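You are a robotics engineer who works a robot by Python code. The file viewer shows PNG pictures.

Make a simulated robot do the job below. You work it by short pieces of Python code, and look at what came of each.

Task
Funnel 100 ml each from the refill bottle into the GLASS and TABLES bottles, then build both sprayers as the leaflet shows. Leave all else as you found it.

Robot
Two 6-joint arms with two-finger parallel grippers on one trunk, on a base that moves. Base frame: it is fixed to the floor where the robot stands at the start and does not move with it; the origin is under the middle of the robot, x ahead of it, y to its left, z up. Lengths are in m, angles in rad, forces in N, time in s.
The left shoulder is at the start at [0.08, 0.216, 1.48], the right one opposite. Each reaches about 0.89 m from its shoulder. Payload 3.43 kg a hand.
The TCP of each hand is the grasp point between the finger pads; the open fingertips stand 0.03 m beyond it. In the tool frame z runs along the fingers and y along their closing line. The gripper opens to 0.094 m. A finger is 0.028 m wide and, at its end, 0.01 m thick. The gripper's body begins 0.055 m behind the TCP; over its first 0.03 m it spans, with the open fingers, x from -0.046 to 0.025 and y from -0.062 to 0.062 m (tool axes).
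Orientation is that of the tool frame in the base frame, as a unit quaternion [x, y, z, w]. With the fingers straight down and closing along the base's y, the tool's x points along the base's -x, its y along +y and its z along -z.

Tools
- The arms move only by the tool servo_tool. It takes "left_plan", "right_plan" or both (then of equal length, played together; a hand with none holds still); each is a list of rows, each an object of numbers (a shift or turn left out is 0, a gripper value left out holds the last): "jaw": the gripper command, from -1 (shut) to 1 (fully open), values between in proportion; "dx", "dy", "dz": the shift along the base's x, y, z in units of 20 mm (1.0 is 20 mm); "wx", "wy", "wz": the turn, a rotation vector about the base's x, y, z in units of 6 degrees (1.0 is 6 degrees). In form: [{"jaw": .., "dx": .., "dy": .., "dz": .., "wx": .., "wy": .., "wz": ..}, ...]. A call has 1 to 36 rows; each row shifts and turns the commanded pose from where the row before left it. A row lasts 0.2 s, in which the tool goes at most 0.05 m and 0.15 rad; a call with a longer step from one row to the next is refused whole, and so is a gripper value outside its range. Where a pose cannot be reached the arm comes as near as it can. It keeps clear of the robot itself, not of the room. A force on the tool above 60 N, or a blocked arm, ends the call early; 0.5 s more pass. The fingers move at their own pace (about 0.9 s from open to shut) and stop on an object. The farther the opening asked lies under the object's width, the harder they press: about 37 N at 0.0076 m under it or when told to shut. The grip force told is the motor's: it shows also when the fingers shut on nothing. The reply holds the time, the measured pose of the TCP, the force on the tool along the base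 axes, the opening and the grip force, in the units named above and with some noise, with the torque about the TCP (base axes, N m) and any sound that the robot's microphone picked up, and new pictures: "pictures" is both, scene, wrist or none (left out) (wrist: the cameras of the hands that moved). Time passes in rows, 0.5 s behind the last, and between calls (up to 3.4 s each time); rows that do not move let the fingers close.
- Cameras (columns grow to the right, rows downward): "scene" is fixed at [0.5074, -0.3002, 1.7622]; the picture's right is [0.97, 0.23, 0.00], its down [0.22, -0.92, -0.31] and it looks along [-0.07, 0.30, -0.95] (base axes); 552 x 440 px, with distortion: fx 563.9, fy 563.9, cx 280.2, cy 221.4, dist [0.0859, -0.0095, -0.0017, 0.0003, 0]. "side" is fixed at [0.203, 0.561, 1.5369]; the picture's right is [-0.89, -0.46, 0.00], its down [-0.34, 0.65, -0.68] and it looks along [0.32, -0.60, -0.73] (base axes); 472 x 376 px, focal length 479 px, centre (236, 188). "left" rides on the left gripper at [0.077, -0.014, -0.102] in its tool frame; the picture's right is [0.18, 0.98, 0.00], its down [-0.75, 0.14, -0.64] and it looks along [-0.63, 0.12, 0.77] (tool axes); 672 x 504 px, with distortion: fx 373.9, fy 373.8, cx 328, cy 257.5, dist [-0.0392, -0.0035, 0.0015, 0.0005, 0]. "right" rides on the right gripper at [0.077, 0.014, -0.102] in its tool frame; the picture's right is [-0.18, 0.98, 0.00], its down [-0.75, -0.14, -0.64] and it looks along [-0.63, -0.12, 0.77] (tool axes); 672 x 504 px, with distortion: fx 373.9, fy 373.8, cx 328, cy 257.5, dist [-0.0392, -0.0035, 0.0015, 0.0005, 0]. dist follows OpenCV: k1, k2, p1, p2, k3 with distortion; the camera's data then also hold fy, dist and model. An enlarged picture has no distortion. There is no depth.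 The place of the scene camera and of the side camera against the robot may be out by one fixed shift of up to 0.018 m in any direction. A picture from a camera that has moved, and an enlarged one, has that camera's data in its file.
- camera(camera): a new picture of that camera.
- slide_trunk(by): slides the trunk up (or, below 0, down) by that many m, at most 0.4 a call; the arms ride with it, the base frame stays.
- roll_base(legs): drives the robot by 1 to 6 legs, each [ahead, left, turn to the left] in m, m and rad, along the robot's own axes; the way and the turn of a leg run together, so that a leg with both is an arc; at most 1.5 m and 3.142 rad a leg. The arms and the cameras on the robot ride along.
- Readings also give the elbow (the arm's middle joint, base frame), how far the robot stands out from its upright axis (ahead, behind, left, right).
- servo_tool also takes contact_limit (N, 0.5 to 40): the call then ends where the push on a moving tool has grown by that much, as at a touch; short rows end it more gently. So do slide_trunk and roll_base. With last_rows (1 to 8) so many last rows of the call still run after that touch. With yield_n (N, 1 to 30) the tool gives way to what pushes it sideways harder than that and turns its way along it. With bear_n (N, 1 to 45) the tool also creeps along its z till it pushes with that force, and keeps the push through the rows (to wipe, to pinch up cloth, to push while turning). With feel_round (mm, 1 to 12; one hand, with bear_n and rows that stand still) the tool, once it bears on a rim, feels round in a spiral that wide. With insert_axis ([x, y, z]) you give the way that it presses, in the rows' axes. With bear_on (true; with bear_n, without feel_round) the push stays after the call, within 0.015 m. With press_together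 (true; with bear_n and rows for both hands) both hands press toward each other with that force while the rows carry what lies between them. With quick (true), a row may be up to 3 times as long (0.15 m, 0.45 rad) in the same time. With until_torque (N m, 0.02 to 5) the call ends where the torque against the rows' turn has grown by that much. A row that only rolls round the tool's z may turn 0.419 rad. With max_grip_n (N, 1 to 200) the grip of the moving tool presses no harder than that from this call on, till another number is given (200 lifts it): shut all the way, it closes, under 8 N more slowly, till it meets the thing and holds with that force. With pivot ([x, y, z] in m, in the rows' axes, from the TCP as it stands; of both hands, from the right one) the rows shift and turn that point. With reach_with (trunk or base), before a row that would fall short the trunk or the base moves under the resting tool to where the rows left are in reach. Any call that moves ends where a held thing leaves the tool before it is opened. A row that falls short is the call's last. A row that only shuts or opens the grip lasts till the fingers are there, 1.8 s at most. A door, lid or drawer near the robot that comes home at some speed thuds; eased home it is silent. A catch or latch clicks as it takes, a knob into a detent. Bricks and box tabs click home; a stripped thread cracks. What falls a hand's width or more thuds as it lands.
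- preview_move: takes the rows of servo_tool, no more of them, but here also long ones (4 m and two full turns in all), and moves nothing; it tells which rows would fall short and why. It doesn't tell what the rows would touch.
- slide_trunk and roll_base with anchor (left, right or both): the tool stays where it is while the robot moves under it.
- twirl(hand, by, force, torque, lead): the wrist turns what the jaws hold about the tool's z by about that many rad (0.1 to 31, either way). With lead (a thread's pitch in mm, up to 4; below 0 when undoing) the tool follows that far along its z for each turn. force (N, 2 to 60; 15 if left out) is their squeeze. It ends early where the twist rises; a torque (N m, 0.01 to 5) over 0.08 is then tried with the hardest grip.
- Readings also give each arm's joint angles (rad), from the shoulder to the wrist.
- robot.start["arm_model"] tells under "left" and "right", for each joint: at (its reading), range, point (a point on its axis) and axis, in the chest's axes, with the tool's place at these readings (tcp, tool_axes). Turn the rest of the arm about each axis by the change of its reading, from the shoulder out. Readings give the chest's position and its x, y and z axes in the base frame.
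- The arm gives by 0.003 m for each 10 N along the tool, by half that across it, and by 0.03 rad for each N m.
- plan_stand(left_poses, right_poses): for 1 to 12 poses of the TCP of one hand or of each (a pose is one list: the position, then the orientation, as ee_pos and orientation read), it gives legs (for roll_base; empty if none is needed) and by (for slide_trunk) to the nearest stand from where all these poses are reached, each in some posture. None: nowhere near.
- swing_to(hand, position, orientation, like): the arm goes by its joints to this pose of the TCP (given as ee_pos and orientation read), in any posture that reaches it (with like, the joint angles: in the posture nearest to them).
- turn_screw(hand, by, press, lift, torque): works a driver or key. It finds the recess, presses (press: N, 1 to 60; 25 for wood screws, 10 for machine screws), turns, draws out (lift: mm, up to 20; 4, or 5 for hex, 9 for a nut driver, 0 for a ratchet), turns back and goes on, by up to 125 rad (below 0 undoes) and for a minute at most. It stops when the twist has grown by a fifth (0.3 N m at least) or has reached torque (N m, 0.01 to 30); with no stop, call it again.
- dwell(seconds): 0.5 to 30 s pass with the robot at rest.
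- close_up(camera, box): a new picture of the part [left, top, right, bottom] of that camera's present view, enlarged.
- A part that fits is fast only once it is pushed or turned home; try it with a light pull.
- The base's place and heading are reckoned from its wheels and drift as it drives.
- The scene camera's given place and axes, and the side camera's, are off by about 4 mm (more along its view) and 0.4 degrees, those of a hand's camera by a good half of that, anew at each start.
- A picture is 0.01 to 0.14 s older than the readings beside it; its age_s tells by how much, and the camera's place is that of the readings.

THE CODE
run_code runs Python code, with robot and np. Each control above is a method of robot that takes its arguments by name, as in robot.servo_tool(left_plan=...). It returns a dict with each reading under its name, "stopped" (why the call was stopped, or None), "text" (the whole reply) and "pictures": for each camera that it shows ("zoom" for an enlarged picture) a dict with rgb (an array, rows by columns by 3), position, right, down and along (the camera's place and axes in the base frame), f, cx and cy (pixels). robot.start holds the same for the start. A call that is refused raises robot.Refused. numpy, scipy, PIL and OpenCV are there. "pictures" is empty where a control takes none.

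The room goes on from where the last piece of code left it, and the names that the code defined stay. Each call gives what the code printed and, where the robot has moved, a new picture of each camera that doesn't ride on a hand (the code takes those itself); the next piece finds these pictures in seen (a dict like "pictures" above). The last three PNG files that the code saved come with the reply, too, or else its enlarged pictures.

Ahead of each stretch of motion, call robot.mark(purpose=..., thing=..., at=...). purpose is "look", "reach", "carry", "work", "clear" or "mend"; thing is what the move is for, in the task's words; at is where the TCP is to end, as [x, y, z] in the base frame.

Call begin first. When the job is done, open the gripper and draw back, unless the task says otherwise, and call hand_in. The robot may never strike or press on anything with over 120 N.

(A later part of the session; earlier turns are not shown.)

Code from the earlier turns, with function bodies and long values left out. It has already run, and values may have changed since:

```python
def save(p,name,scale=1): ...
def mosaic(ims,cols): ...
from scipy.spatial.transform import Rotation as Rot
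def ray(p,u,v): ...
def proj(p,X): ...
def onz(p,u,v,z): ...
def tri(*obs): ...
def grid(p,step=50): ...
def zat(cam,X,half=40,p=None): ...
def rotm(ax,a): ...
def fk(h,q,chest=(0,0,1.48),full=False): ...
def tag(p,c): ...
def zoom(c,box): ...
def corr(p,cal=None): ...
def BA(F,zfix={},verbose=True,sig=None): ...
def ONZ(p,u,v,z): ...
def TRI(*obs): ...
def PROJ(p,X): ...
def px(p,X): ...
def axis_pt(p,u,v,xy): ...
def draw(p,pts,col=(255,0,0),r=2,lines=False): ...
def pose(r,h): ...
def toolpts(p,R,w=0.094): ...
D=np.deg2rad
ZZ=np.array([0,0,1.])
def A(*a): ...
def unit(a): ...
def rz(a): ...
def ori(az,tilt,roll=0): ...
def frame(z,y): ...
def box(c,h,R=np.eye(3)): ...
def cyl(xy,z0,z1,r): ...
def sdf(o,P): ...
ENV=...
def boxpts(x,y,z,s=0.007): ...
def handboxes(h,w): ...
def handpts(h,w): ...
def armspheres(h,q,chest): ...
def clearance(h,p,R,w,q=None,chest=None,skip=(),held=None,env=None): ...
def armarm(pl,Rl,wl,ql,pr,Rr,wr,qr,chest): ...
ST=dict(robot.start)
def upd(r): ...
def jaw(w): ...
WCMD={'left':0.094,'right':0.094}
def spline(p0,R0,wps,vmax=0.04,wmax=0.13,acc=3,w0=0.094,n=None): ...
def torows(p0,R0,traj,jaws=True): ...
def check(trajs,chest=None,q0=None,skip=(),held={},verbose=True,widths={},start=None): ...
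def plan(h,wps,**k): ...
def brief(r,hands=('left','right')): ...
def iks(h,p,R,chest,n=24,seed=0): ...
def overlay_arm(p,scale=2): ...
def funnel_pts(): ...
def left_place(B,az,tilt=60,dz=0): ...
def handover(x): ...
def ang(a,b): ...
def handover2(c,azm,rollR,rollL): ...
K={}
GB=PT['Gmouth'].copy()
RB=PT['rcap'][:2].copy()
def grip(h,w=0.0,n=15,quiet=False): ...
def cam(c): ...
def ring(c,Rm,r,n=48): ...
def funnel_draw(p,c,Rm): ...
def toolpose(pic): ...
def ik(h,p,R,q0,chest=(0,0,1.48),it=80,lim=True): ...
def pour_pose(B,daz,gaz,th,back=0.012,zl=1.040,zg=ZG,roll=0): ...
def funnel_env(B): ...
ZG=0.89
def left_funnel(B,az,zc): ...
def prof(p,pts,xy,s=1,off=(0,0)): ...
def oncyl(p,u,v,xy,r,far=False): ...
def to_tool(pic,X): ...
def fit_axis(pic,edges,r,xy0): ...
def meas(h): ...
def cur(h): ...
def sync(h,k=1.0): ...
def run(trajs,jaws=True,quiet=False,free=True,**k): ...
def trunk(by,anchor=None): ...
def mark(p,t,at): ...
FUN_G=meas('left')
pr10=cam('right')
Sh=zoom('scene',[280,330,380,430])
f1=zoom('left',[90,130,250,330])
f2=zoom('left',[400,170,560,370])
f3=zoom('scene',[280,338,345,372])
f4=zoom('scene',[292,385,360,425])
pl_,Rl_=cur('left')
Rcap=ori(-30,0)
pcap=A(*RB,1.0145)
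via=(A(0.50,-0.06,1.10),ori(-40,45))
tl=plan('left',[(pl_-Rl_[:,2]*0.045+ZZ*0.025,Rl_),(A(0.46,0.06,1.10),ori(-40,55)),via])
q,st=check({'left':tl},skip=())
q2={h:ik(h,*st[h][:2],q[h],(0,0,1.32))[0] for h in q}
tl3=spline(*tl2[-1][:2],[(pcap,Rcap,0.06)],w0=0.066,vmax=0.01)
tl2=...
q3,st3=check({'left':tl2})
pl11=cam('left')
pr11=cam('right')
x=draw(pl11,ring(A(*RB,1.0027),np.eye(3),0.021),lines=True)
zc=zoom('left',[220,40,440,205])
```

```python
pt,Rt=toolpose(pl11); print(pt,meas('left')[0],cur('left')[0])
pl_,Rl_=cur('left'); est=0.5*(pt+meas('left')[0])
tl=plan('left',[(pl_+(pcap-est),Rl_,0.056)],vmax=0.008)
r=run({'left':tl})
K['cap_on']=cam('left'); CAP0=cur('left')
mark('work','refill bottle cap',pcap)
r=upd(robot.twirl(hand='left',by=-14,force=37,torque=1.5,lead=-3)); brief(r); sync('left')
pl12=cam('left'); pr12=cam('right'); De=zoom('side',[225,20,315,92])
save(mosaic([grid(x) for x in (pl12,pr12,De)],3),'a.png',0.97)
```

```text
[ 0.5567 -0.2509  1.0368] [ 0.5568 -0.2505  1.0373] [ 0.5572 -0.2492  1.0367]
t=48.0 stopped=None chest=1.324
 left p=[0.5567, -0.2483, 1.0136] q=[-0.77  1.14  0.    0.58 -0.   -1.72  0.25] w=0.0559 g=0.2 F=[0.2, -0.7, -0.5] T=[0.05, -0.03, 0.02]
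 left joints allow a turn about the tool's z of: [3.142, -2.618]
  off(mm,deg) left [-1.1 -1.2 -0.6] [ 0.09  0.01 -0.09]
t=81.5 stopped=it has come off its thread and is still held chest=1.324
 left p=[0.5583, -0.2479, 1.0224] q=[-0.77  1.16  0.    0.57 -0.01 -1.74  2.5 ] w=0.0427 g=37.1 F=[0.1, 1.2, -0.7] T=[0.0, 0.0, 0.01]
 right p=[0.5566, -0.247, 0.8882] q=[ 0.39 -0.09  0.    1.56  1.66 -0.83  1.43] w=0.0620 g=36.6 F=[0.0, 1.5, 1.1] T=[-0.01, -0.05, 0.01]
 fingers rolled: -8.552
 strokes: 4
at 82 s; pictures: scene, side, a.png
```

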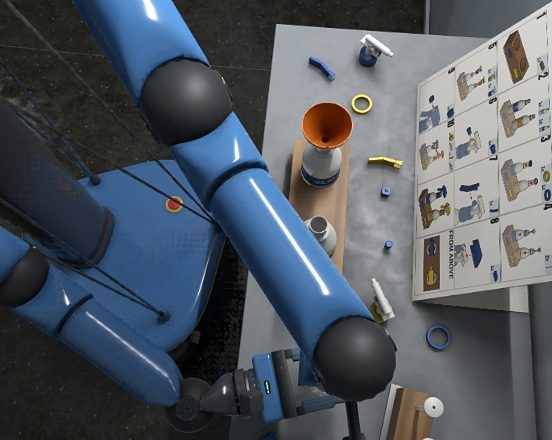

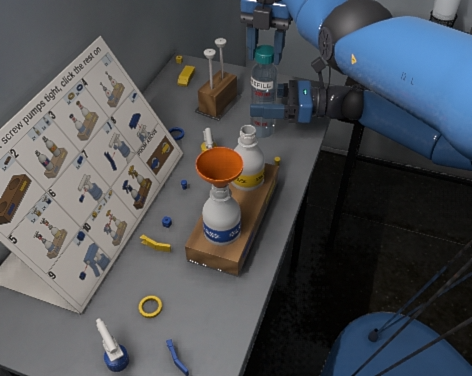

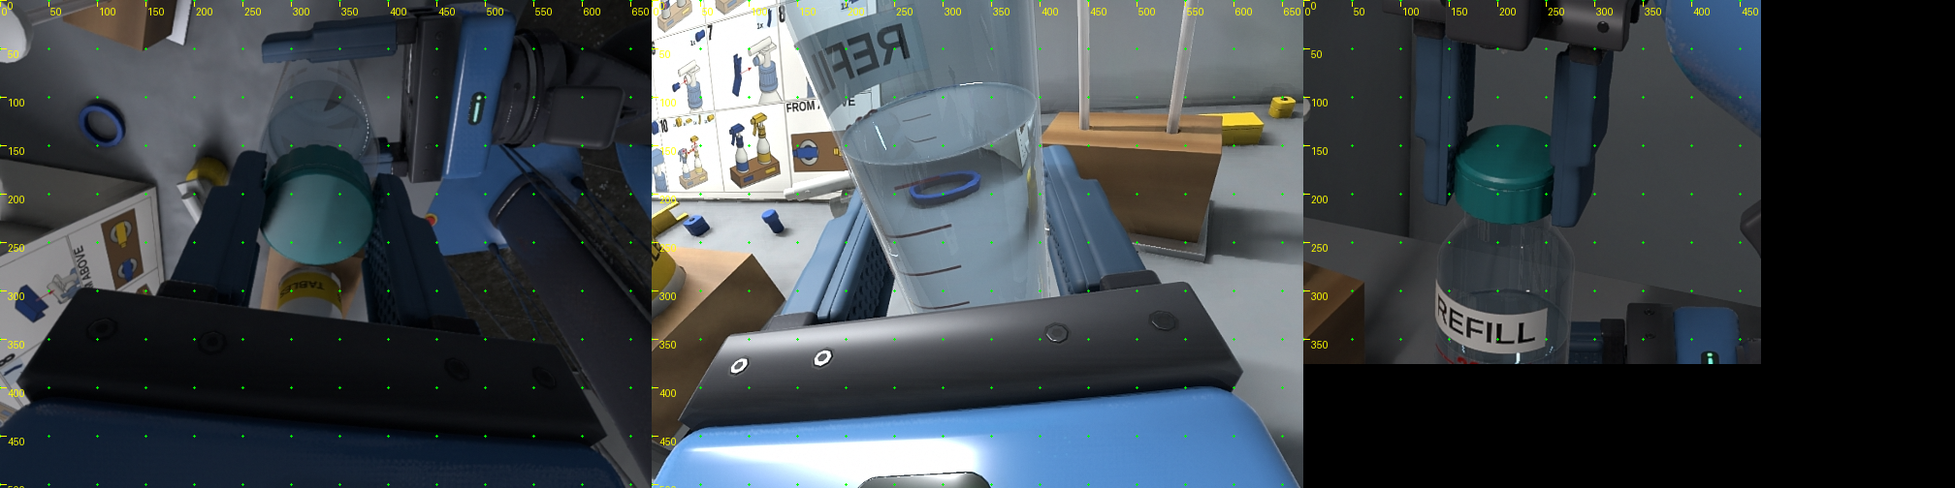

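```python
K['l12_ring']=zoom('left',[50,85,162,169]); K['l12_cap']=zoom('left',[240,130,420,290]); K['l11_ring']=zoom('left',[430,160,542,244]); K['l11_pump']=zoom('left',[460,60,590,160])
CAPOFF=cur('left'); pl_,Rl_=cur('left'); print(Rot.from_matrix(Rl_@ori(0,0).T).as_rotvec()/np.pi*180)
ENV['rcap']=cyl(RB,0.97,1.001,0.02)
capP=np.array([[0.022*np.cos(a),0.022*np.sin(a),z] for z in (0.012,0.033) for a in np.linspace(0,6.28,12)])
PCS=A(0.44,0.215,0.8325)
WCMD['left']=0.0
tl=plan('left',[(pl_+ZZ*0.028,Rl_),(A(0.53,-0.15,1.085),ori(-40,22,95)),(A(0.46,0.02,1.10),ori(-30,40,45)),(A(0.435,0.19,1.03),ori(-5,32,5)),(A(0.44,0.215,0.92),ori(0,8)),(PCS+ZZ*0.012,ori(0,0))])
q,st=check({'left':tl},held={'left':capP},widths={'left':0.043})
save(mosaic([grid(K[k]) for k in ('l12_ring','l11_ring','l12_cap','l11_pump')],2),'a.png',1.2)
```

```text
[ 0.3911 -0.5214 99.3311]
rows 42 {'left': {'err': 0.3782, 'dq': 1.94, 'marg': 0.0, 'err_i': 20, 'dq_i': 22, 'j': (6, 5)}} armarm (0.0422, 'leftwrist', 'rightfinger', 21)
  near: [('l', 'fun', -0.0216, 'fore', 20), ('l', 'fun2', -0.0077, 'fore', 20), ('l', 'rcap', 0.0016, 'held', 0), ('l', 'Tneck', 0.0101, 'fore', 20), ('l', 'table', 0.0115, 'held', 41), ('l', 'refill', 0.0146, 'wrist', 21), ('l', 'Tfl', 0.0232, 'fore', 20)]
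  q: {'left': array([-0.07,  0.06,  0.  ,  1.93,  2.86,  2.01,  3.  ])}
at 82 s; pictures: a.png
```

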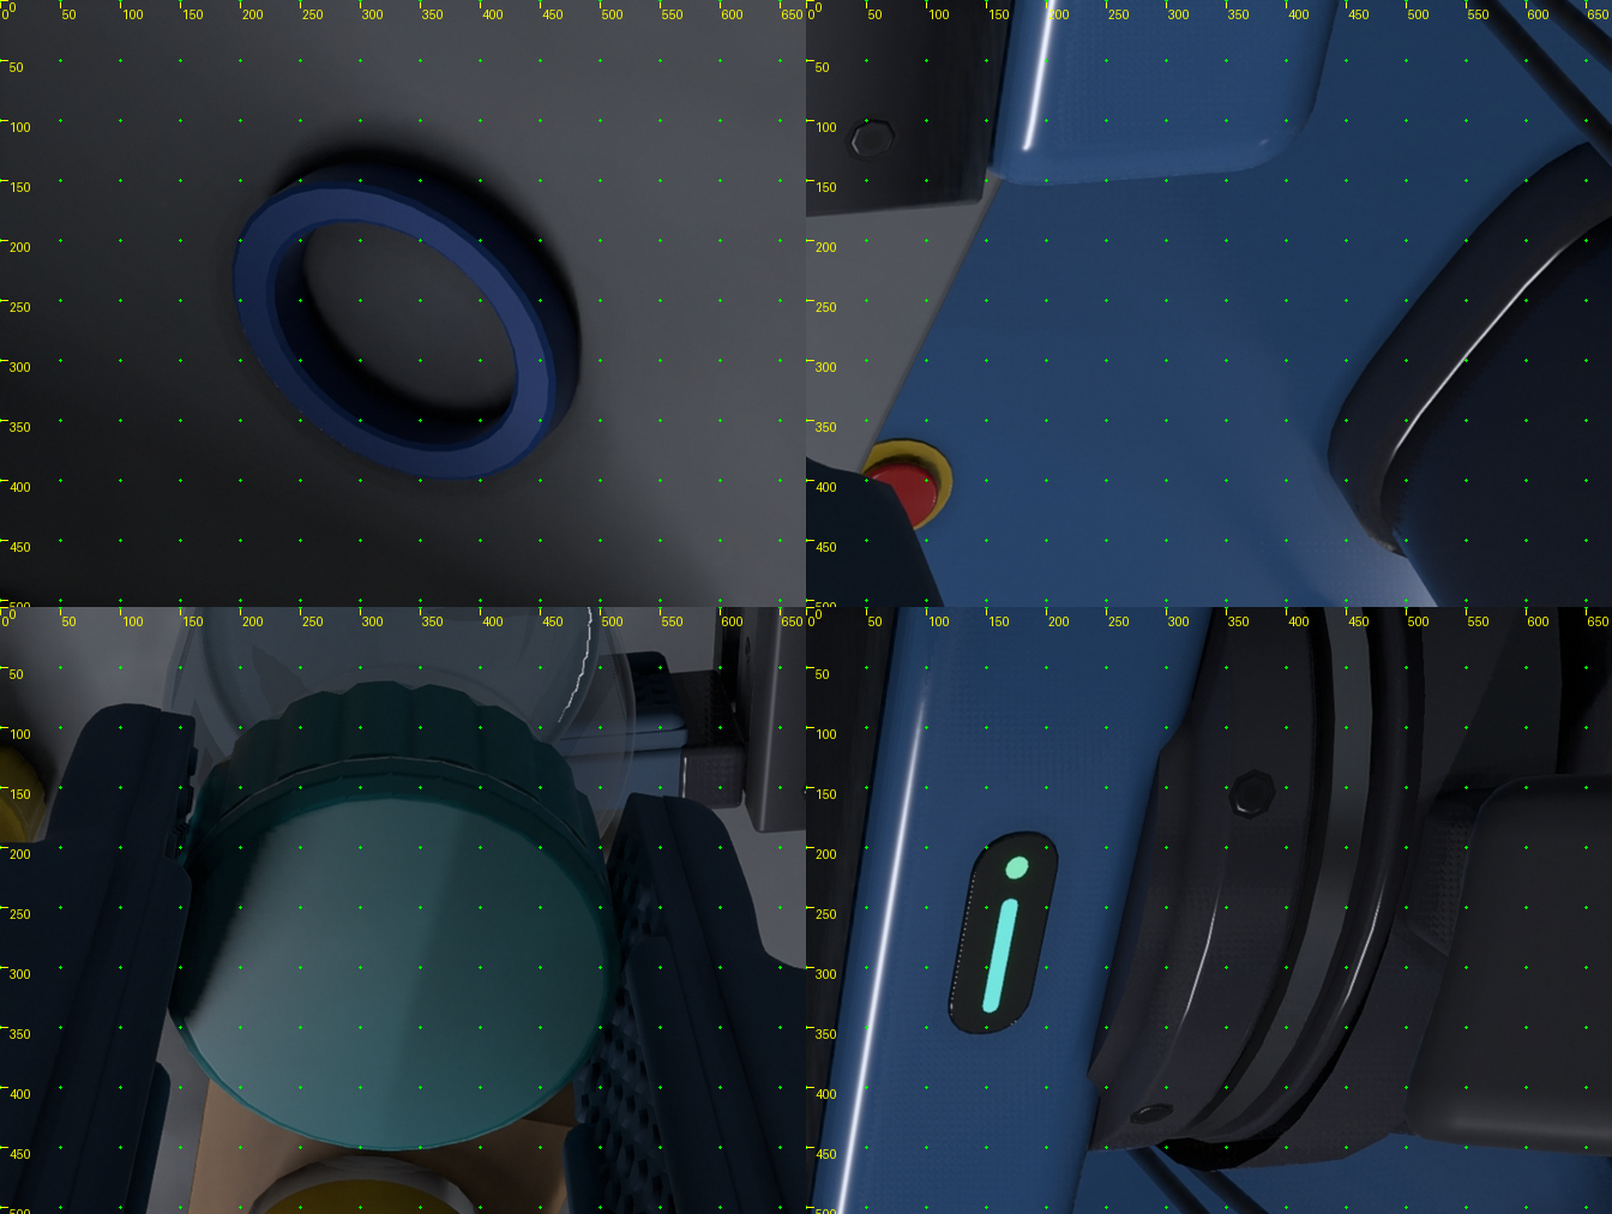

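```python
tl=plan('left',[(pl_+ZZ*0.028,Rl_),(A(0.53,-0.15,1.08),ori(-40,28,-110)),(A(0.47,0.02,1.09),ori(-30,45,-55)),(A(0.44,0.19,1.03),ori(-5,40,-10)),(A(0.44,0.215,0.91),ori(0,10)),(PCS+ZZ*0.012,ori(0,0))],wmax=0.14)
q,st=check({'left':tl},held={'left':capP},widths={'left':0.043})
print(robot.preview_move(left_plan=torows(*cur('left'),tl[:36],False))['text'])
```

```text
rows 25 {'left': {'err': 0.004, 'dq': 0.27, 'marg': 0.0, 'err_i': 16, 'dq_i': 2, 'j': (3, 16)}} armarm (0.0591, 'leftfinger', 'rightcam', 0)
  near: [('l', 'rcap', 0.0012, 'held', 0), ('l', 'fun', 0.0103, 'held', 16), ('l', 'table', 0.0115, 'held', 24), ('l', 'fun2', 0.0233, 'held', 16), ('l', 'refill', 0.0271, 'held', 0), ('l', 'rack', 0.0324, 'finger', 23), ('l', 'Gbody', 0.0366, 'body', 24)]
  q: {'left': array([ 0.  ,  0.04,  0.  ,  1.92, -0.  , -1.96, -0.  ])}
left hand would fall short: row 16, 17, 22 (row 16: joint 3 at its end (1 is at the shoulder); short by 0.006 m and 0.017 rad; another posture of the arm reaches the last pose; with reach_with the robot looks for a place from which the rows are in reach)
at 82 s; pictures: scene, side
```

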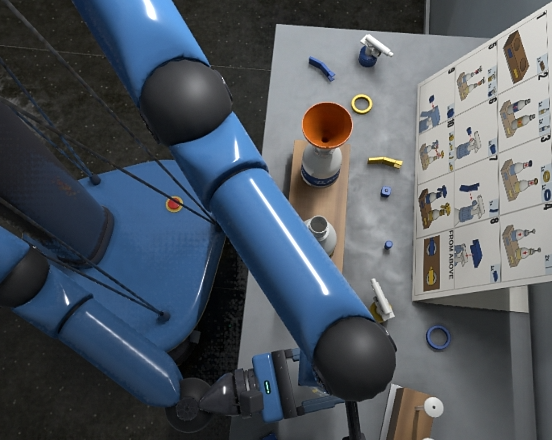

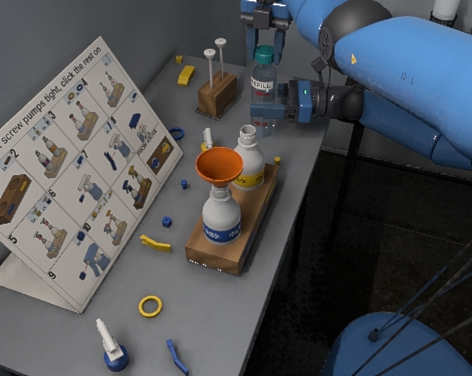

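```python
PCS=A(0.465,0.212,0.8325)
tl=plan('left',[(pl_+ZZ*0.028,Rl_),(A(0.56,-0.15,1.075),ori(-40,26,-110)),(A(0.56,0.04,1.08),ori(-25,38,-55)),(A(0.52,0.20,1.0),ori(-5,32,-10)),(A(0.472,0.212,0.90),ori(0,13)),(PCS+ZZ*0.012,ori(0,0))],wmax=0.14)
q,st=check({'left':tl},held={'left':capP},widths={'left':0.043})
print(robot.preview_move(left_plan=torows(*cur('left'),tl[:36],False))['text'])
```

```text
rows 23 {'left': {'err': 0.0, 'dq': 0.25, 'marg': 0.06, 'err_i': 22, 'dq_i': 2, 'j': (5, 22)}} armarm (0.0591, 'leftfinger', 'rightcam', 0)
  near: [('l', 'rcap', 0.0013, 'held', 0), ('l', 'table', 0.0115, 'held', 22), ('l', 'fun', 0.0232, 'body', 17), ('l', 'rack', 0.0257, 'finger', 21), ('l', 'refill', 0.0271, 'held', 0), ('l', 'yring', 0.0284, 'finger', 22), ('l', 'Gbody', 0.0327, 'body', 21)]
  q: {'left': array([-0.01,  0.11,  0.  ,  1.83, -0.  , -1.95,  0.01])}
every row is in reach
at 82 s; pictures: scene, side
```

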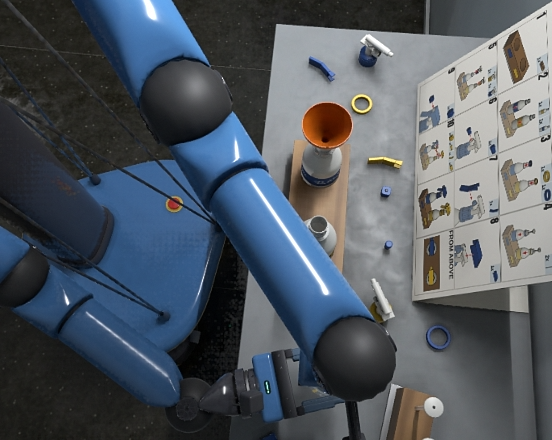

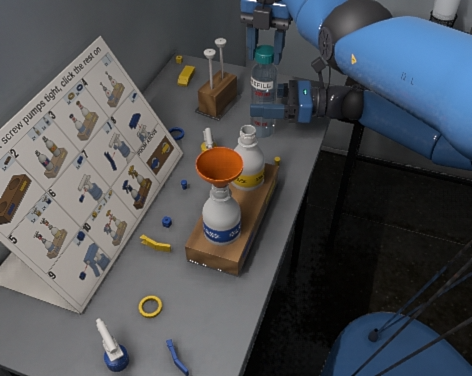

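```python
mark('carry','refill bottle cap',PCS)
r=run({'left':tl},jaws=False)
pl13=cam('left'); K['l13_a']=zoom('left',[420,80,672,270])
pl_,Rl_=cur('left')
r=run({'left':[(pl_-ZZ*d,Rl_,0) for d in (0.006,0.010,0.012,0.014,0.016)]},jaws=False,contact_limit=4)
Df=zoom('side',[225,35,305,99]); Sh=zoom('scene',[295,335,370,400])
save(mosaic([grid(x) for x in (pl13,Df,Sh)],3),'a.png',0.97)
```

```text
t=86.5 stopped=None chest=1.324
 left p=[0.4655, 0.2122, 0.8436] q=[-0.01  0.11  0.    1.83 -0.   -1.95  0.01] w=0.0427 g=36.8 F=[-0.7, -0.4, 0.2] T=[0.01, 0.02, 0.0]
 left joints allow a turn about the tool's z of: [2.967, -2.967]
  off(mm,deg) left [ 0.5  0.2 -0.9] [0.11 0.23 0.11]
t=88.0 stopped=None chest=1.323
 left p=[0.4647, 0.214, 0.8294] q=[-0.    0.1   0.    1.8   0.   -1.9   0.01] w=0.0427 g=37.4 F=[-0.2, -0.5, 2.0] T=[-0.1, 0.02, -0.02]
 left joints allow a turn about the tool's z of: [2.967, -2.967]
  off(mm,deg) left [-0.5  1.9  1.2] [-0.03 -0.07  0.08]
at 88 s; pictures: scene, side, a.png
```

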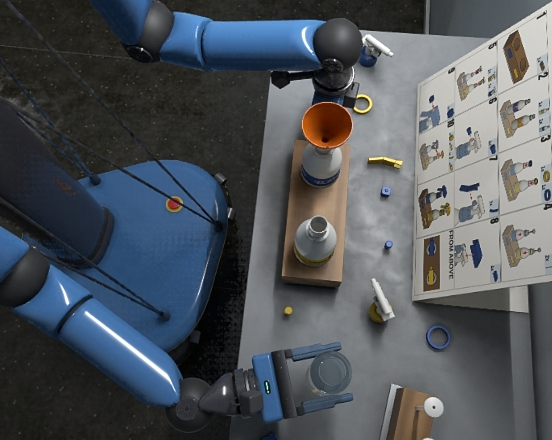

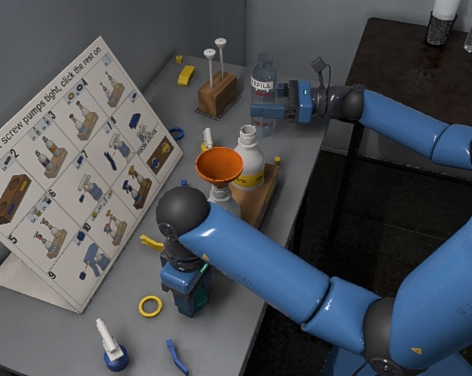

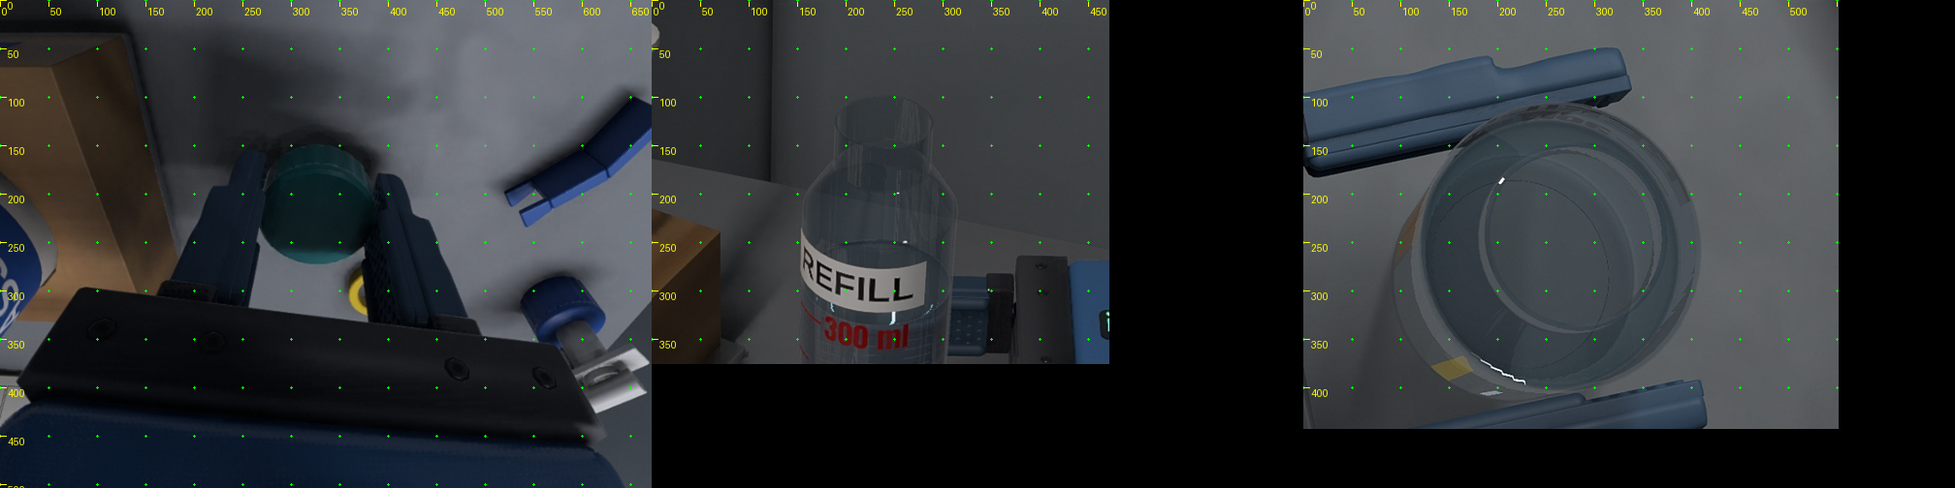

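```python
def enh(p,lo=1,hi=99):
    q=dict(p); x=p['rgb'].astype(float); a,b=np.percentile(x,[lo,hi]); q['rgb']=(np.clip((x-a)/(b-a),0,1)*255).astype(np.uint8); return q
pl14=cam('left'); K['l14_trig']=zoom('left',[520,90,672,260]); K['l14_pump']=zoom('left',[530,280,672,450])
Dn=zoom('side',[244,46,286,84]); Sn=zoom('scene',[308,347,356,395])
x=enh(Dn); y=enh(Sn)
for z,rr in ((1.0,0.018),(0.983,0.018),(0.966,0.0286)):
    x=draw(x,ring(A(*RB,z),np.eye(3),rr,24),r=1); y=draw(y,ring(A(*RB,z),np.eye(3),rr,24),r=1)
save(mosaic([grid(x),grid(y),grid(K['l14_trig']),grid(K['l14_pump'])],2),'a.png',1.4)
```

```text
at 88 s; pictures: a.png
```

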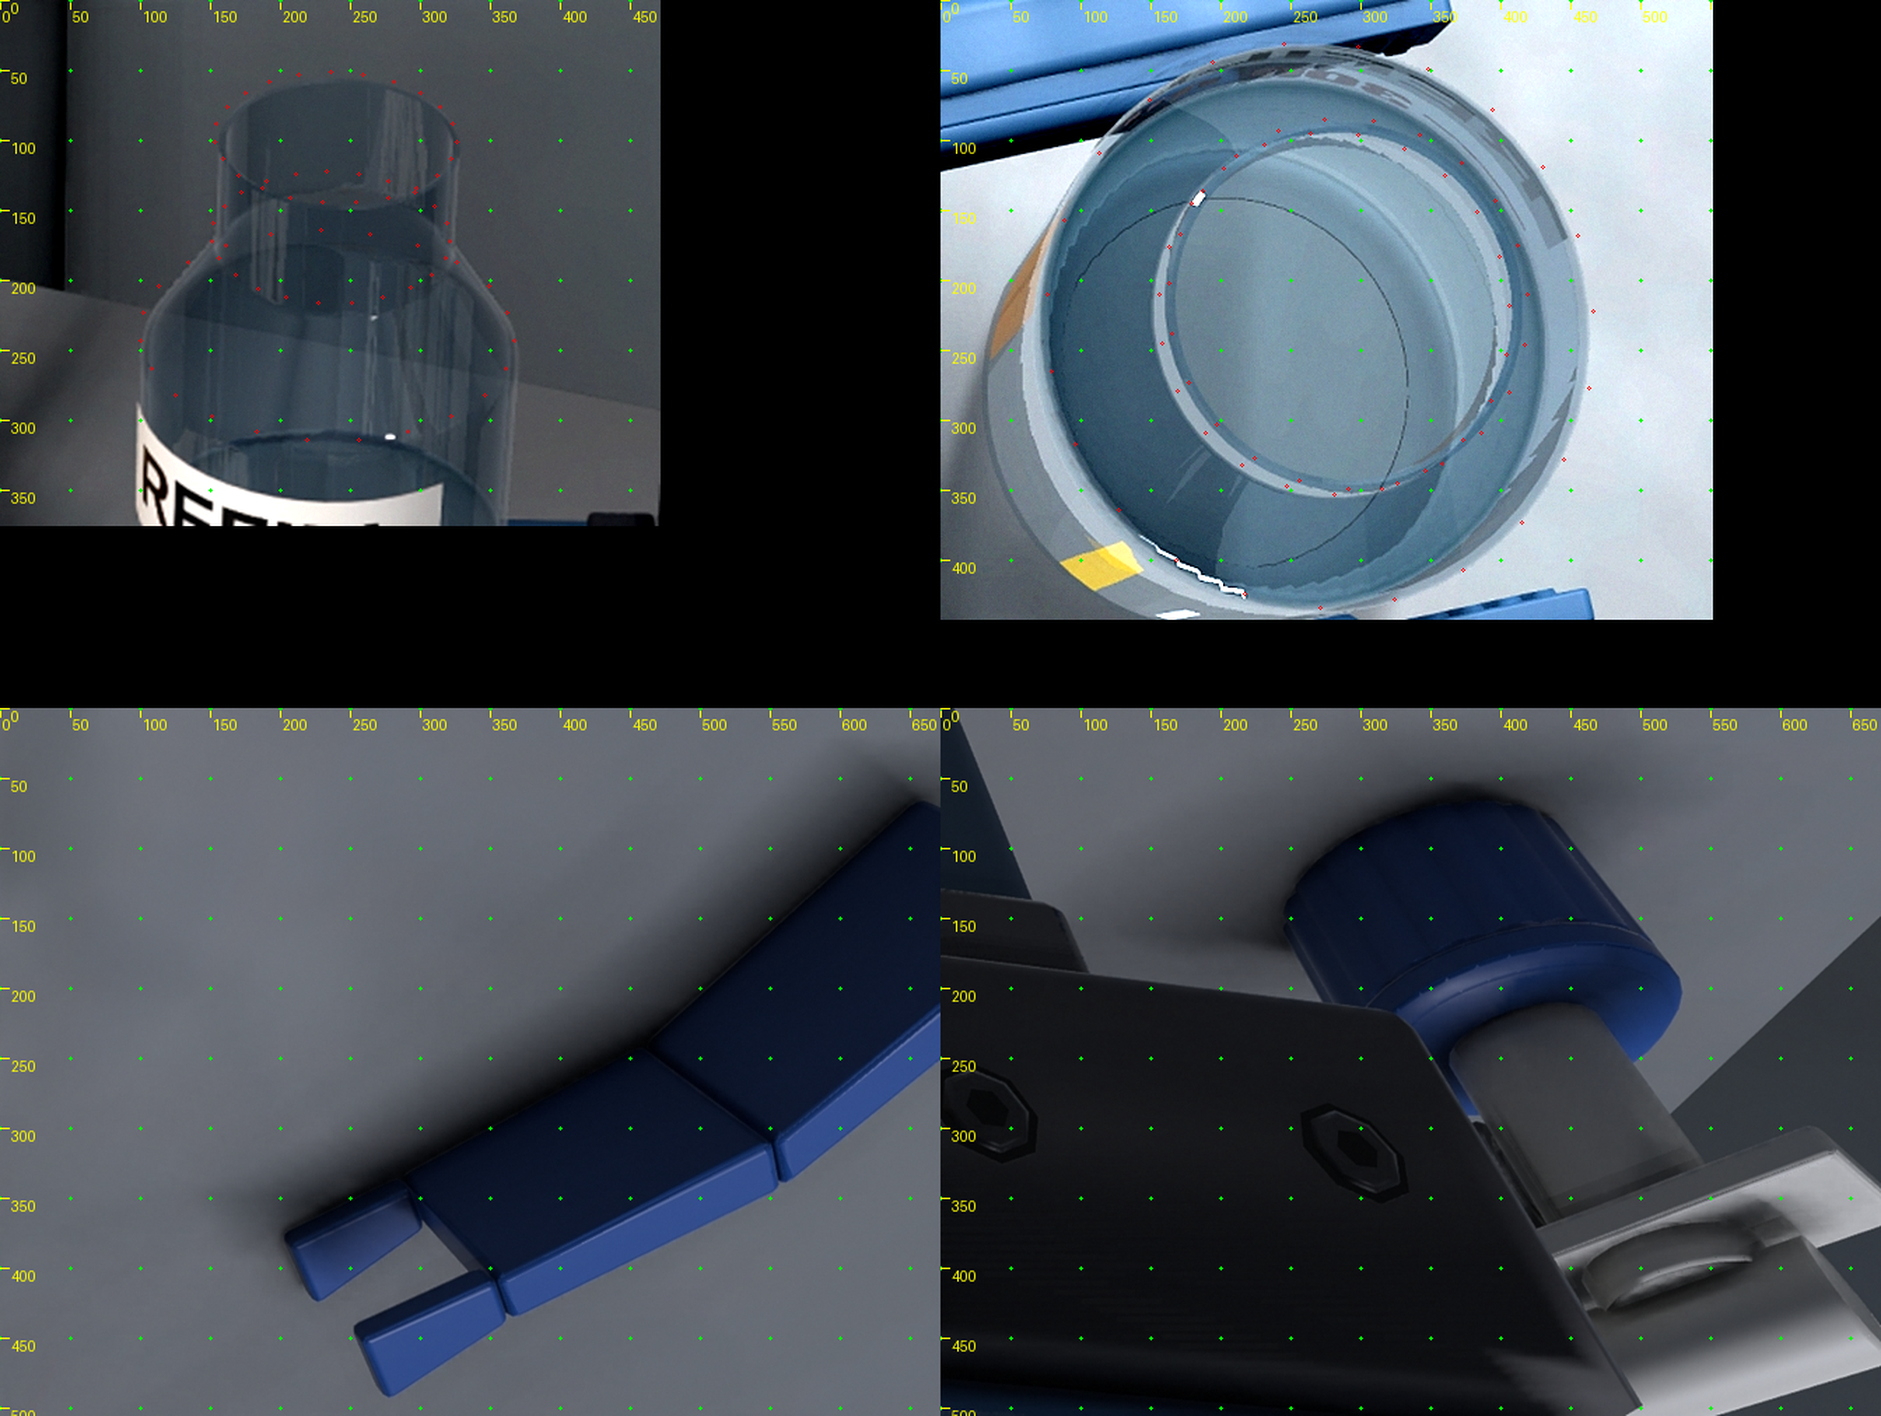

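```python
ZLIP=0.9988; LIPR=0.0172
def rin(z): return np.interp(z,[0.8,0.965,0.969,0.983,ZLIP],[0.0277,0.0277,0.0262,0.017,0.017])
zs=np.linspace(0.8,ZLIP,800); rr_=rin(zs); dz=zs[1]-zs[0]
def vol(th,h=0.0):
    "ml below the horizontal plane h above the lip, bottle tilted th deg"
    t=D(th); s0=0.017+((zs-ZLIP)*np.cos(t)-h)/np.sin(t)   # liquid where s>s0
    a=np.clip(s0/rr_,-1,1); return float((rr_**2*(np.arccos(a)-a*np.sqrt(1-a*a))).sum()*dz*1e6)
for th in range(66,90): print(th,round(vol(th)),round(vol(th,0.001)),end=' | ')
pg_,Rg_=meas('right'); BGRASP=(cur('right')); pg_,Rg_=BGRASP
fB=(Rg_.T@(A(*RB,ZG)-pg_),Rg_.T.copy())   # bottle frame (origin on the axis at z=ZG, world axes at the grasp) in the tool
fB[0][1]=0; print('\n',fB[0])
BP=np.array([[r_*np.cos(a),r_*np.sin(a),z-ZG] for z,r_ in [(z,0.0287) for z in np.linspace(0.8,0.966,24)]+[(0.975,0.0235),(0.983,0.018),(0.991,0.018),(ZLIP,0.018)] for a in np.linspace(0,2*np.pi,24,endpoint=False)])
heldB=fB[0]+BP@fB[1].T
def pour_pose(lip,daz,th,rel=60):
    "lip point, tilt th toward azimuth daz, the gripper pointing rel deg to the right of daz when upright"
    d=A(np.cos(D(daz)),np.sin(D(daz)),0); T=rotm(np.cross(ZZ,d),D(th)); Rb=T@rz(daz-rel-25)
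    c=np.array(lip)-T@(d*LIPR+ZZ*(ZLIP-ZG)); R=Rb@fB[1].T
    return c-R@fB[0],R
def lipat(B,daz,back,z): return A(B[0]-back*np.cos(D(daz)),B[1]-back*np.sin(D(daz)),z)
def bottle_tilt(R): return float(np.rad2deg(np.arccos(np.clip((R@fB[1])[2,2],-1,1))))
for k in('refill','rcap'): ENV.pop(k,None)
ENV['capdown']=cyl((0.4647,0.213),0.8,0.821,0.022)
WCMD['right']=0.0
pr_,Rr_=cur('right')
wpR=[(pr_+ZZ*0.03,Rr_),pour_pose(A(0.535,-0.15,1.115),102,22),pour_pose(A(0.515,-0.01,1.115),118,50),pour_pose(lipat(GB,125,0.016,1.052),125,67)]
tr=plan('right',wpR,vmax=0.022,wmax=0.07,acc=5)
pl_,Rl_=cur('left'); pGf,RGf=FUN_G
watch=(pGf-RGf[:,2]*0.10+ZZ*0.0,RGf)
WCMD['left']=0.07
tl=plan('left',[(pl_+ZZ*0.04,ori(0,3),0.07),(A(0.47,0.235,0.96),ori(-25,30),0.09),(A(0.43,0.20,1.04),ori(-55,55),0.094)],n=len(tr))
q,st=check({'left':tl,'right':tr},held={'right':heldB},widths={'right':0.062})
for th in (72,76,82,87):
    p,R=pour_pose(lipat(GB,125,0.012,1.046),125,th); qq,e=ik('right',p,R,q['right'],ST['chest position']); print(th,qq.round(2),clearance('right',p,R,0.062,qq,ST['chest position'],held=heldB)[:3])
```

```text
66 372 376 | 67 368 372 | 68 363 367 | 69 357 362 | 70 351 357 | 71 345 351 | 72 338 344 | 73 330 336 | 74 321 327 | 75 310 318 | 76 299 307 | 77 285 294 | 78 270 279 | 79 253 262 | 80 235 245 | 81 217 227 | 82 198 208 | 83 179 189 | 84 161 170 | 85 142 152 | 86 124 133 | 87 106 115 | 88 88 97 | 89 72 80 | 
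 [ 0.0011  0.     -0.0004]
rows 25 {'left': {'err': 0.0, 'dq': 0.07, 'marg': 0.03, 'err_i': 24, 'dq_i': 14, 'j': (5, 2)}, 'right': {'err': 0.0, 'dq': 0.08, 'marg': 0.45, 'err_i': 24, 'dq_i': 4, 'j': (3, 18)}} armarm (0.1524, 'leftfinger', 'rightcam', 24)
  near: [('r', 'table', 0.0044, 'held', 0), ('l', 'table', 0.0049, 'finger', 0), ('r', 'fun', 0.0095, 'held', 24), ('l', 'capdown', 0.0127, 'finger', 0), ('l', 'rack', 0.0131, 'finger', 0), ('r', 'Tneck', 0.019, 'finger', 24), ('l', 'yring', 0.0238, 'finger', 0)]
  q: {'left': array([ 0.45, -0.02,  0.  ,  2.37,  1.01, -1.88, -0.83]), 'right': array([-0.2 ,  0.1 ,  0.  ,  2.09,  0.58, -1.24,  1.49])}
72 [-0.23  0.09  0.    2.11  0.51 -1.25  1.47] [(0.0053, 'fun', 'held'), (0.0196, 'fun2', 'held'), (0.0223, 'Tneck', 'finger')]
76 [-0.25  0.1   0.    2.14  0.46 -1.26  1.44] [(0.0077, 'fun', 'held'), (0.022, 'fun2', 'held'), (0.0294, 'Tneck', 'finger')]
82 [-0.27  0.12  0.    2.17  0.37 -1.29  1.41] [(0.0114, 'fun', 'held'), (0.0257, 'fun2', 'held'), (0.0405, 'Tneck', 'finger')]
87 [-0.3   0.13  0.    2.2   0.3  -1.31  1.38] [(0.0144, 'fun', 'held'), (0.0287, 'fun2', 'held'), (0.0497, 'Tneck', 'finger')]
at 88 s; pictures: none, as the robot has not moved
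```

```python
CAPSET=cur('left')
mark('clear','refill bottle cap',tl[-1][0])
r=run({'left':[(pl_+ZZ*0.001,Rl_,0.066)]*2},quiet=True)
WCMD['left']=0.066
tl=plan('left',[(pl_+ZZ*0.04,ori(0,3),0.066),(A(0.47,0.235,0.96),ori(-25,30),0.09),(A(0.43,0.20,1.04),ori(-55,55),0.094)],n=len(tr))
mark('carry','refill bottle',tr[-1][0])
r=run({'left':tl,'right':tr})
r=upd(robot.dwell(seconds=5)); brief(r,['right']); W0=r['right_mean force']
def bottle_pose(pic=None):
    p,R=toolpose(pic) if pic is not None else meas('right')
    return p+R@fB[0],R@fB[1]
def level_for(Rb,Vml):
    n=Rb.T@ZZ; s=np.hypot(n[0],n[1])
    def f(h):
        a=np.clip((h-n[2]*(zs-ZG))/max(s,1e-6)/rr_,-1,1); return (rr_**2*(np.arccos(-a)+a*np.sqrt(1-a*a))).sum()*dz*1e6-Vml
    from scipy.optimize import brentq
    return brentq(f,-0.3,0.3),n
def outline(c,Rb,Vml):
    h,n=level_for(Rb,Vml); s=np.hypot(n[0],n[1]); e=n[:2]/max(s,1e-9); P=[]
    if s<0.5:
        for a in np.linspace(0,2*np.pi,60):
            xy=0.0277*A(np.cos(a),np.sin(a)); P.append([*xy,(h-n[:2]@xy)/n[2]])
    else:
        for z,r_ in zip(zs[::8],rr_[::8]):
            t=(h-n[2]*(z-ZG))/s
            if abs(t)<r_:
                w=np.sqrt(r_*r_-t*t)
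                for sg in(-1,1): P.append([*(e*t+sg*w*A(-e[1],e[0])),z-ZG])
    return c+np.array(P)@Rb.T
def liquid_view(p,pr,vols):
    c,Rb=bottle_pose(pr)
    for v,col in zip(vols,((255,0,0),(0,255,0),(255,255,0))): p=draw(p,outline(c,Rb,v),col=col,r=0.6)
    return p
pr15=cam('right'); pl15=cam('left'); print(bottle_tilt(toolpose(pr15)[1]),bottle_tilt(meas('right')[1]))
c,Rb=bottle_pose(pr15); lipring=ring(c+Rb[:,2]*(ZLIP-ZG),Rb,0.018,24)
Si=zoom('scene',[290,90,430,260]); zb=zoom('right',[140,0,480,340])
save(mosaic([grid(draw(pl15,lipring,r=1)),grid(draw(liquid_view(Si,pr15,[320]),lipring,r=1)),grid(liquid_view(zb,pr15,[320])),grid(zb)],2),'a.png',1.4)
```

```text
t=94.1 stopped=None chest=1.324
 left p=[0.4298, 0.1986, 1.0386] q=[ 0.45 -0.02  0.    2.37  1.01 -1.89 -0.82] w=0.0941 g=0.1 F=[0.5, 0.1, 0.4] T=[0.02, 0.04, -0.01]
 right p=[0.5459, -0.0096, 1.0239] q=[-0.21  0.09  0.    2.09  0.58 -1.24  1.5 ] w=0.0620 g=37.1 F=[0.1, -0.1, -3.2] T=[0.0, 0.02, -0.02]
 left joints allow a turn about the tool's z of: [2.094, -3.84]
 right joints allow a turn about the tool's z of: [1.396, -4.363]
  off(mm,deg) left [-0.2 -1.4 -1.4] [-0.04  0.39 -0.04]
  off(mm,deg) right [-1.3  1.  -0.8] [-0.16  0.14 -0.12]
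t=99.2 stopped=None chest=1.324
 right p=[0.5461, -0.0099, 1.0238] q=[-0.21  0.09  0.    2.09  0.58 -1.24  1.5 ] w=0.0620 g=37.2 F=[-0.6, -0.3, -2.8] mean=[-0.06, 0.06, -3.29] T=[0.03, 0.04, -0.01]
66.98601257377348 67.13764729931638
at 99 s; pictures: scene, side, a.png
```

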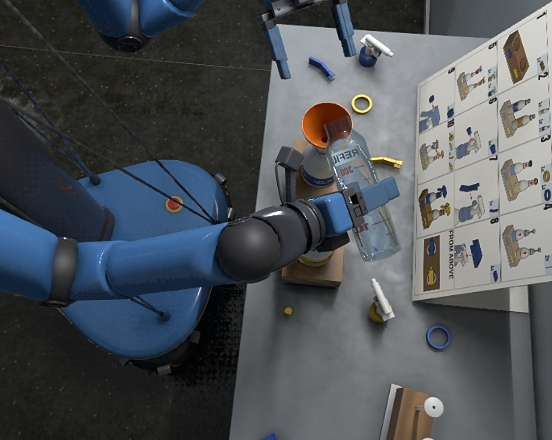

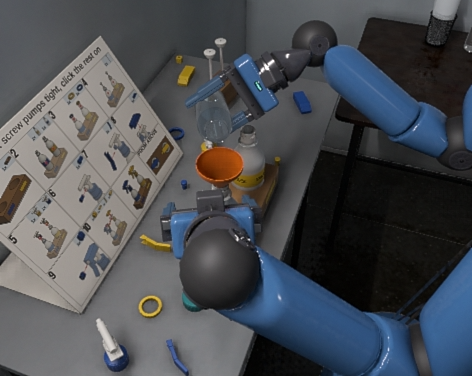

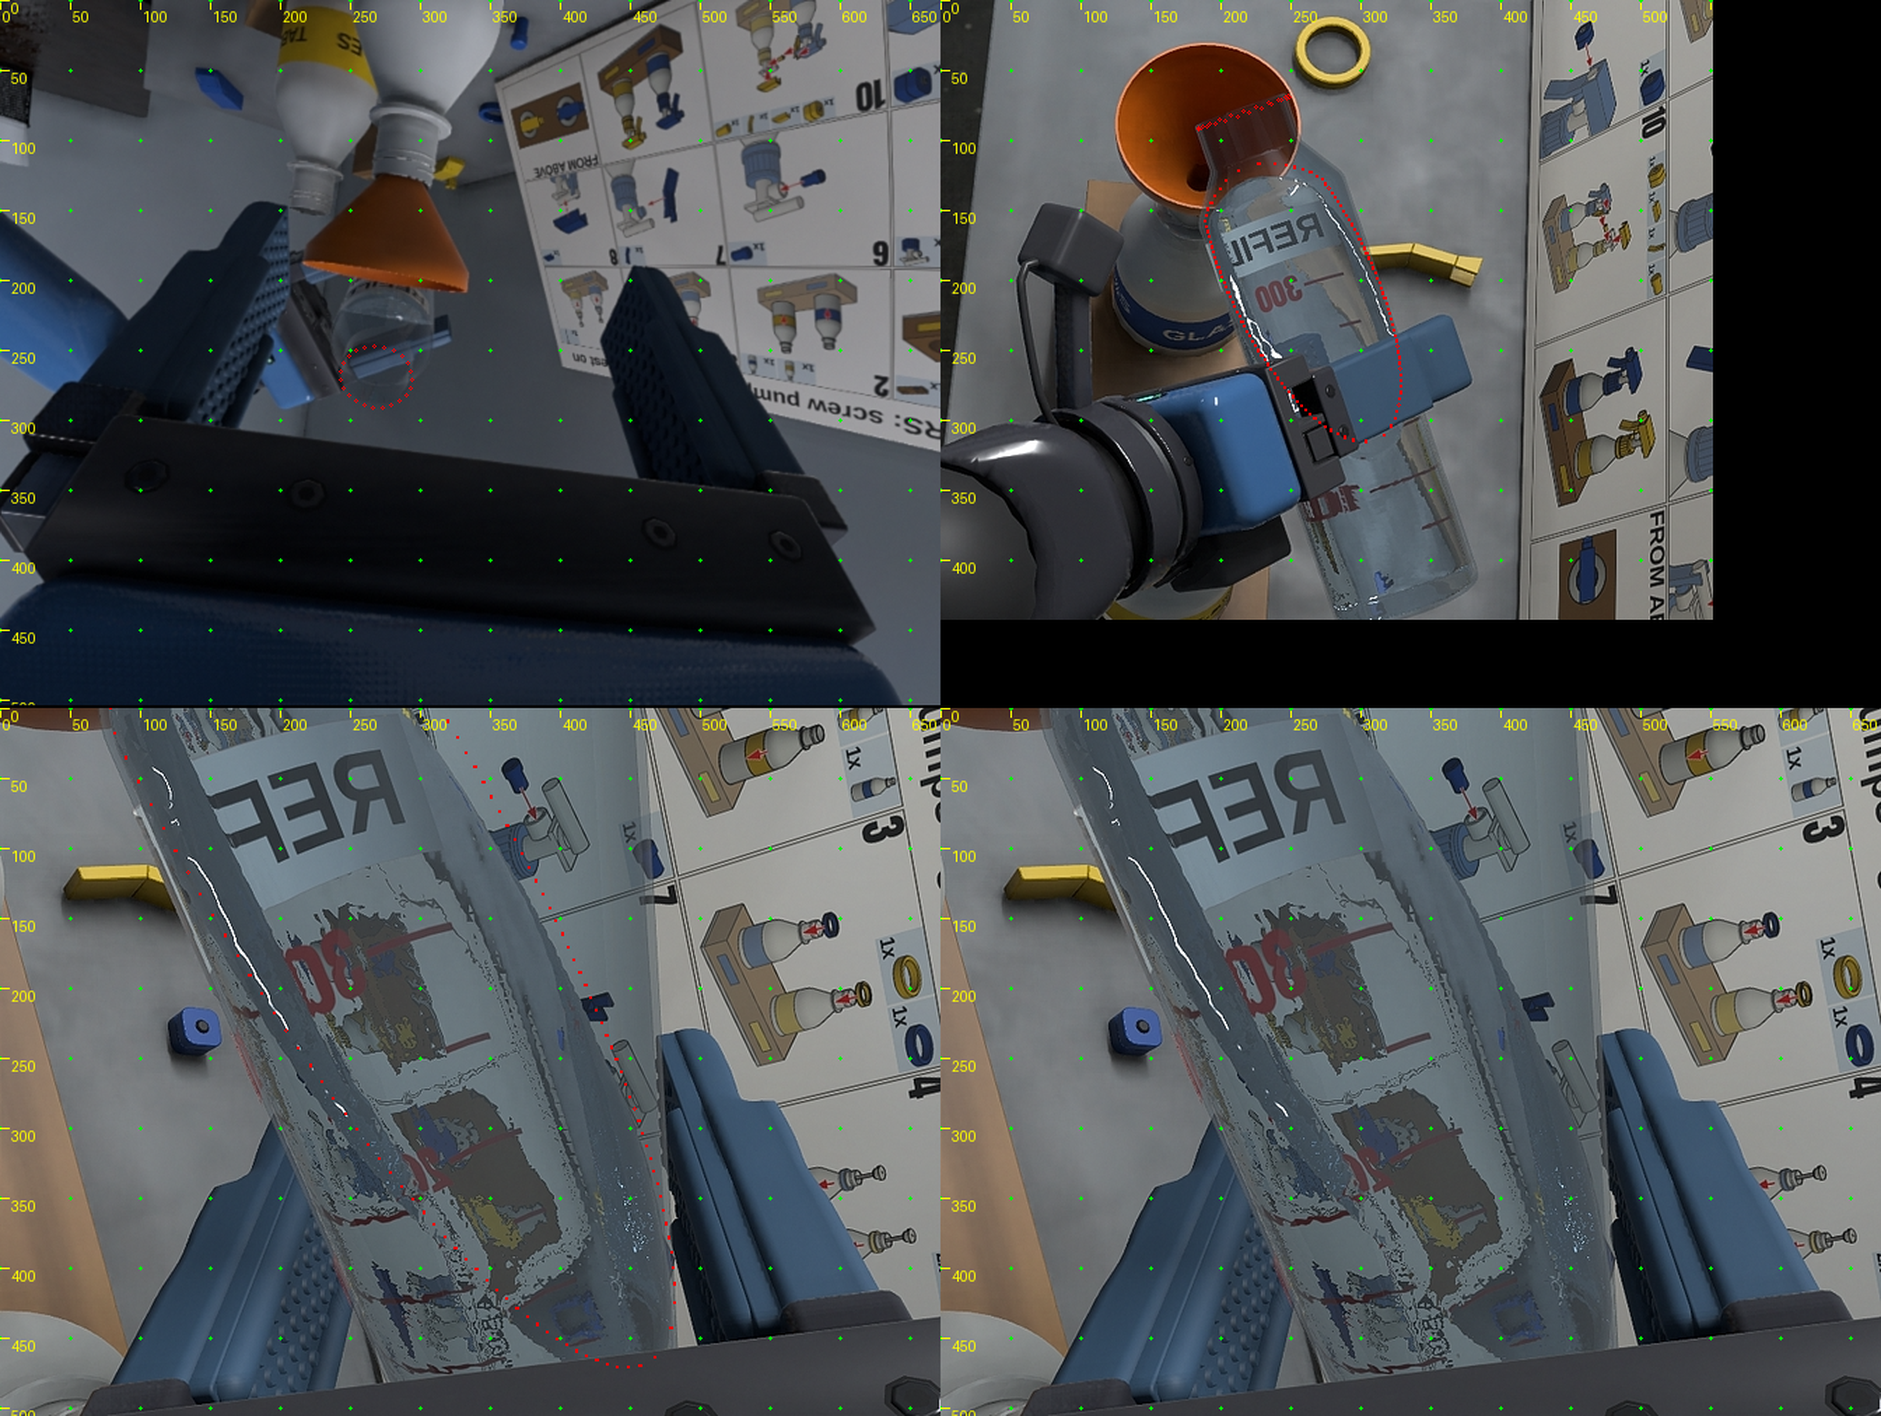

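```python
def tilt_to(B,daz,th0,th1,rate=1.5,back=0.012,zl=1.047,hold=0,back0=None,zl0=None):
    n=max(1,int(np.ceil(abs(th1-th0)/rate/0.2))); T=[]
    for i in range(1,n+1):
        f=i/n; b=back if back0 is None else back0+(back-back0)*f; z=zl if zl0 is None else zl0+(zl-zl0)*f
        T.append((*pour_pose(lipat(B,daz,b,z),daz,th0+(th1-th0)*f),0.0))
    return T+[T[-1]]*hold
def pour_look(vols,box=[290,90,430,260],name='a.png'):
    pr=cam('right'); pl=cam('left'); print('tilt',bottle_tilt(toolpose(pr)[1]),bottle_tilt(meas('right')[1]))
    c,Rb=bottle_pose(pr); u,v=PROJ(pl,c+Rb[:,2]*(ZLIP-ZG)-ZZ*0.03)
    Lz=zoom('left',[max(u-90,0),max(v-80,0),u+90,v+70]); Si=zoom('scene',box); zb=zoom('right',[140,0,480,340]); Dz=zoom('side',[175,110,275,190])
    save(mosaic([Lz['rgb'],liquid_view(Si,pr,vols)['rgb'],liquid_view(zb,pr,vols)['rgb'],Dz['rgb']],2),name,1.3)
    return pr,pl,Si,zb
mark('work','refill bottle',pour_pose(lipat(GB,125,0.012,1.047),125,81)[0])
T=tilt_to(GB,125,67,72.5,rate=5,back0=0.016,zl0=1.052)+tilt_to(GB,125,72.5,76,rate=1.5)
r=run({'right':T},free=False)
o=pour_look([320,300])
```

```text
t=103.1 stopped=None chest=1.324
 right p=[0.5462, -0.01, 1.0366] q=[-0.25  0.1   0.    2.14  0.46 -1.28  1.44] w=0.0620 g=37.2 F=[0.1, 0.0, -3.1] T=[0.05, 0.03, 0.01]
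 right joints allow a turn about the tool's z of: [1.571, -4.363]
  off(mm,deg) right [-0.4 -0.3 -0.3] [-0.25  0.32  0.25]
tilt 75.8318106072543 76.02116725894169
at 104 s; pictures: scene, side, a.png
```

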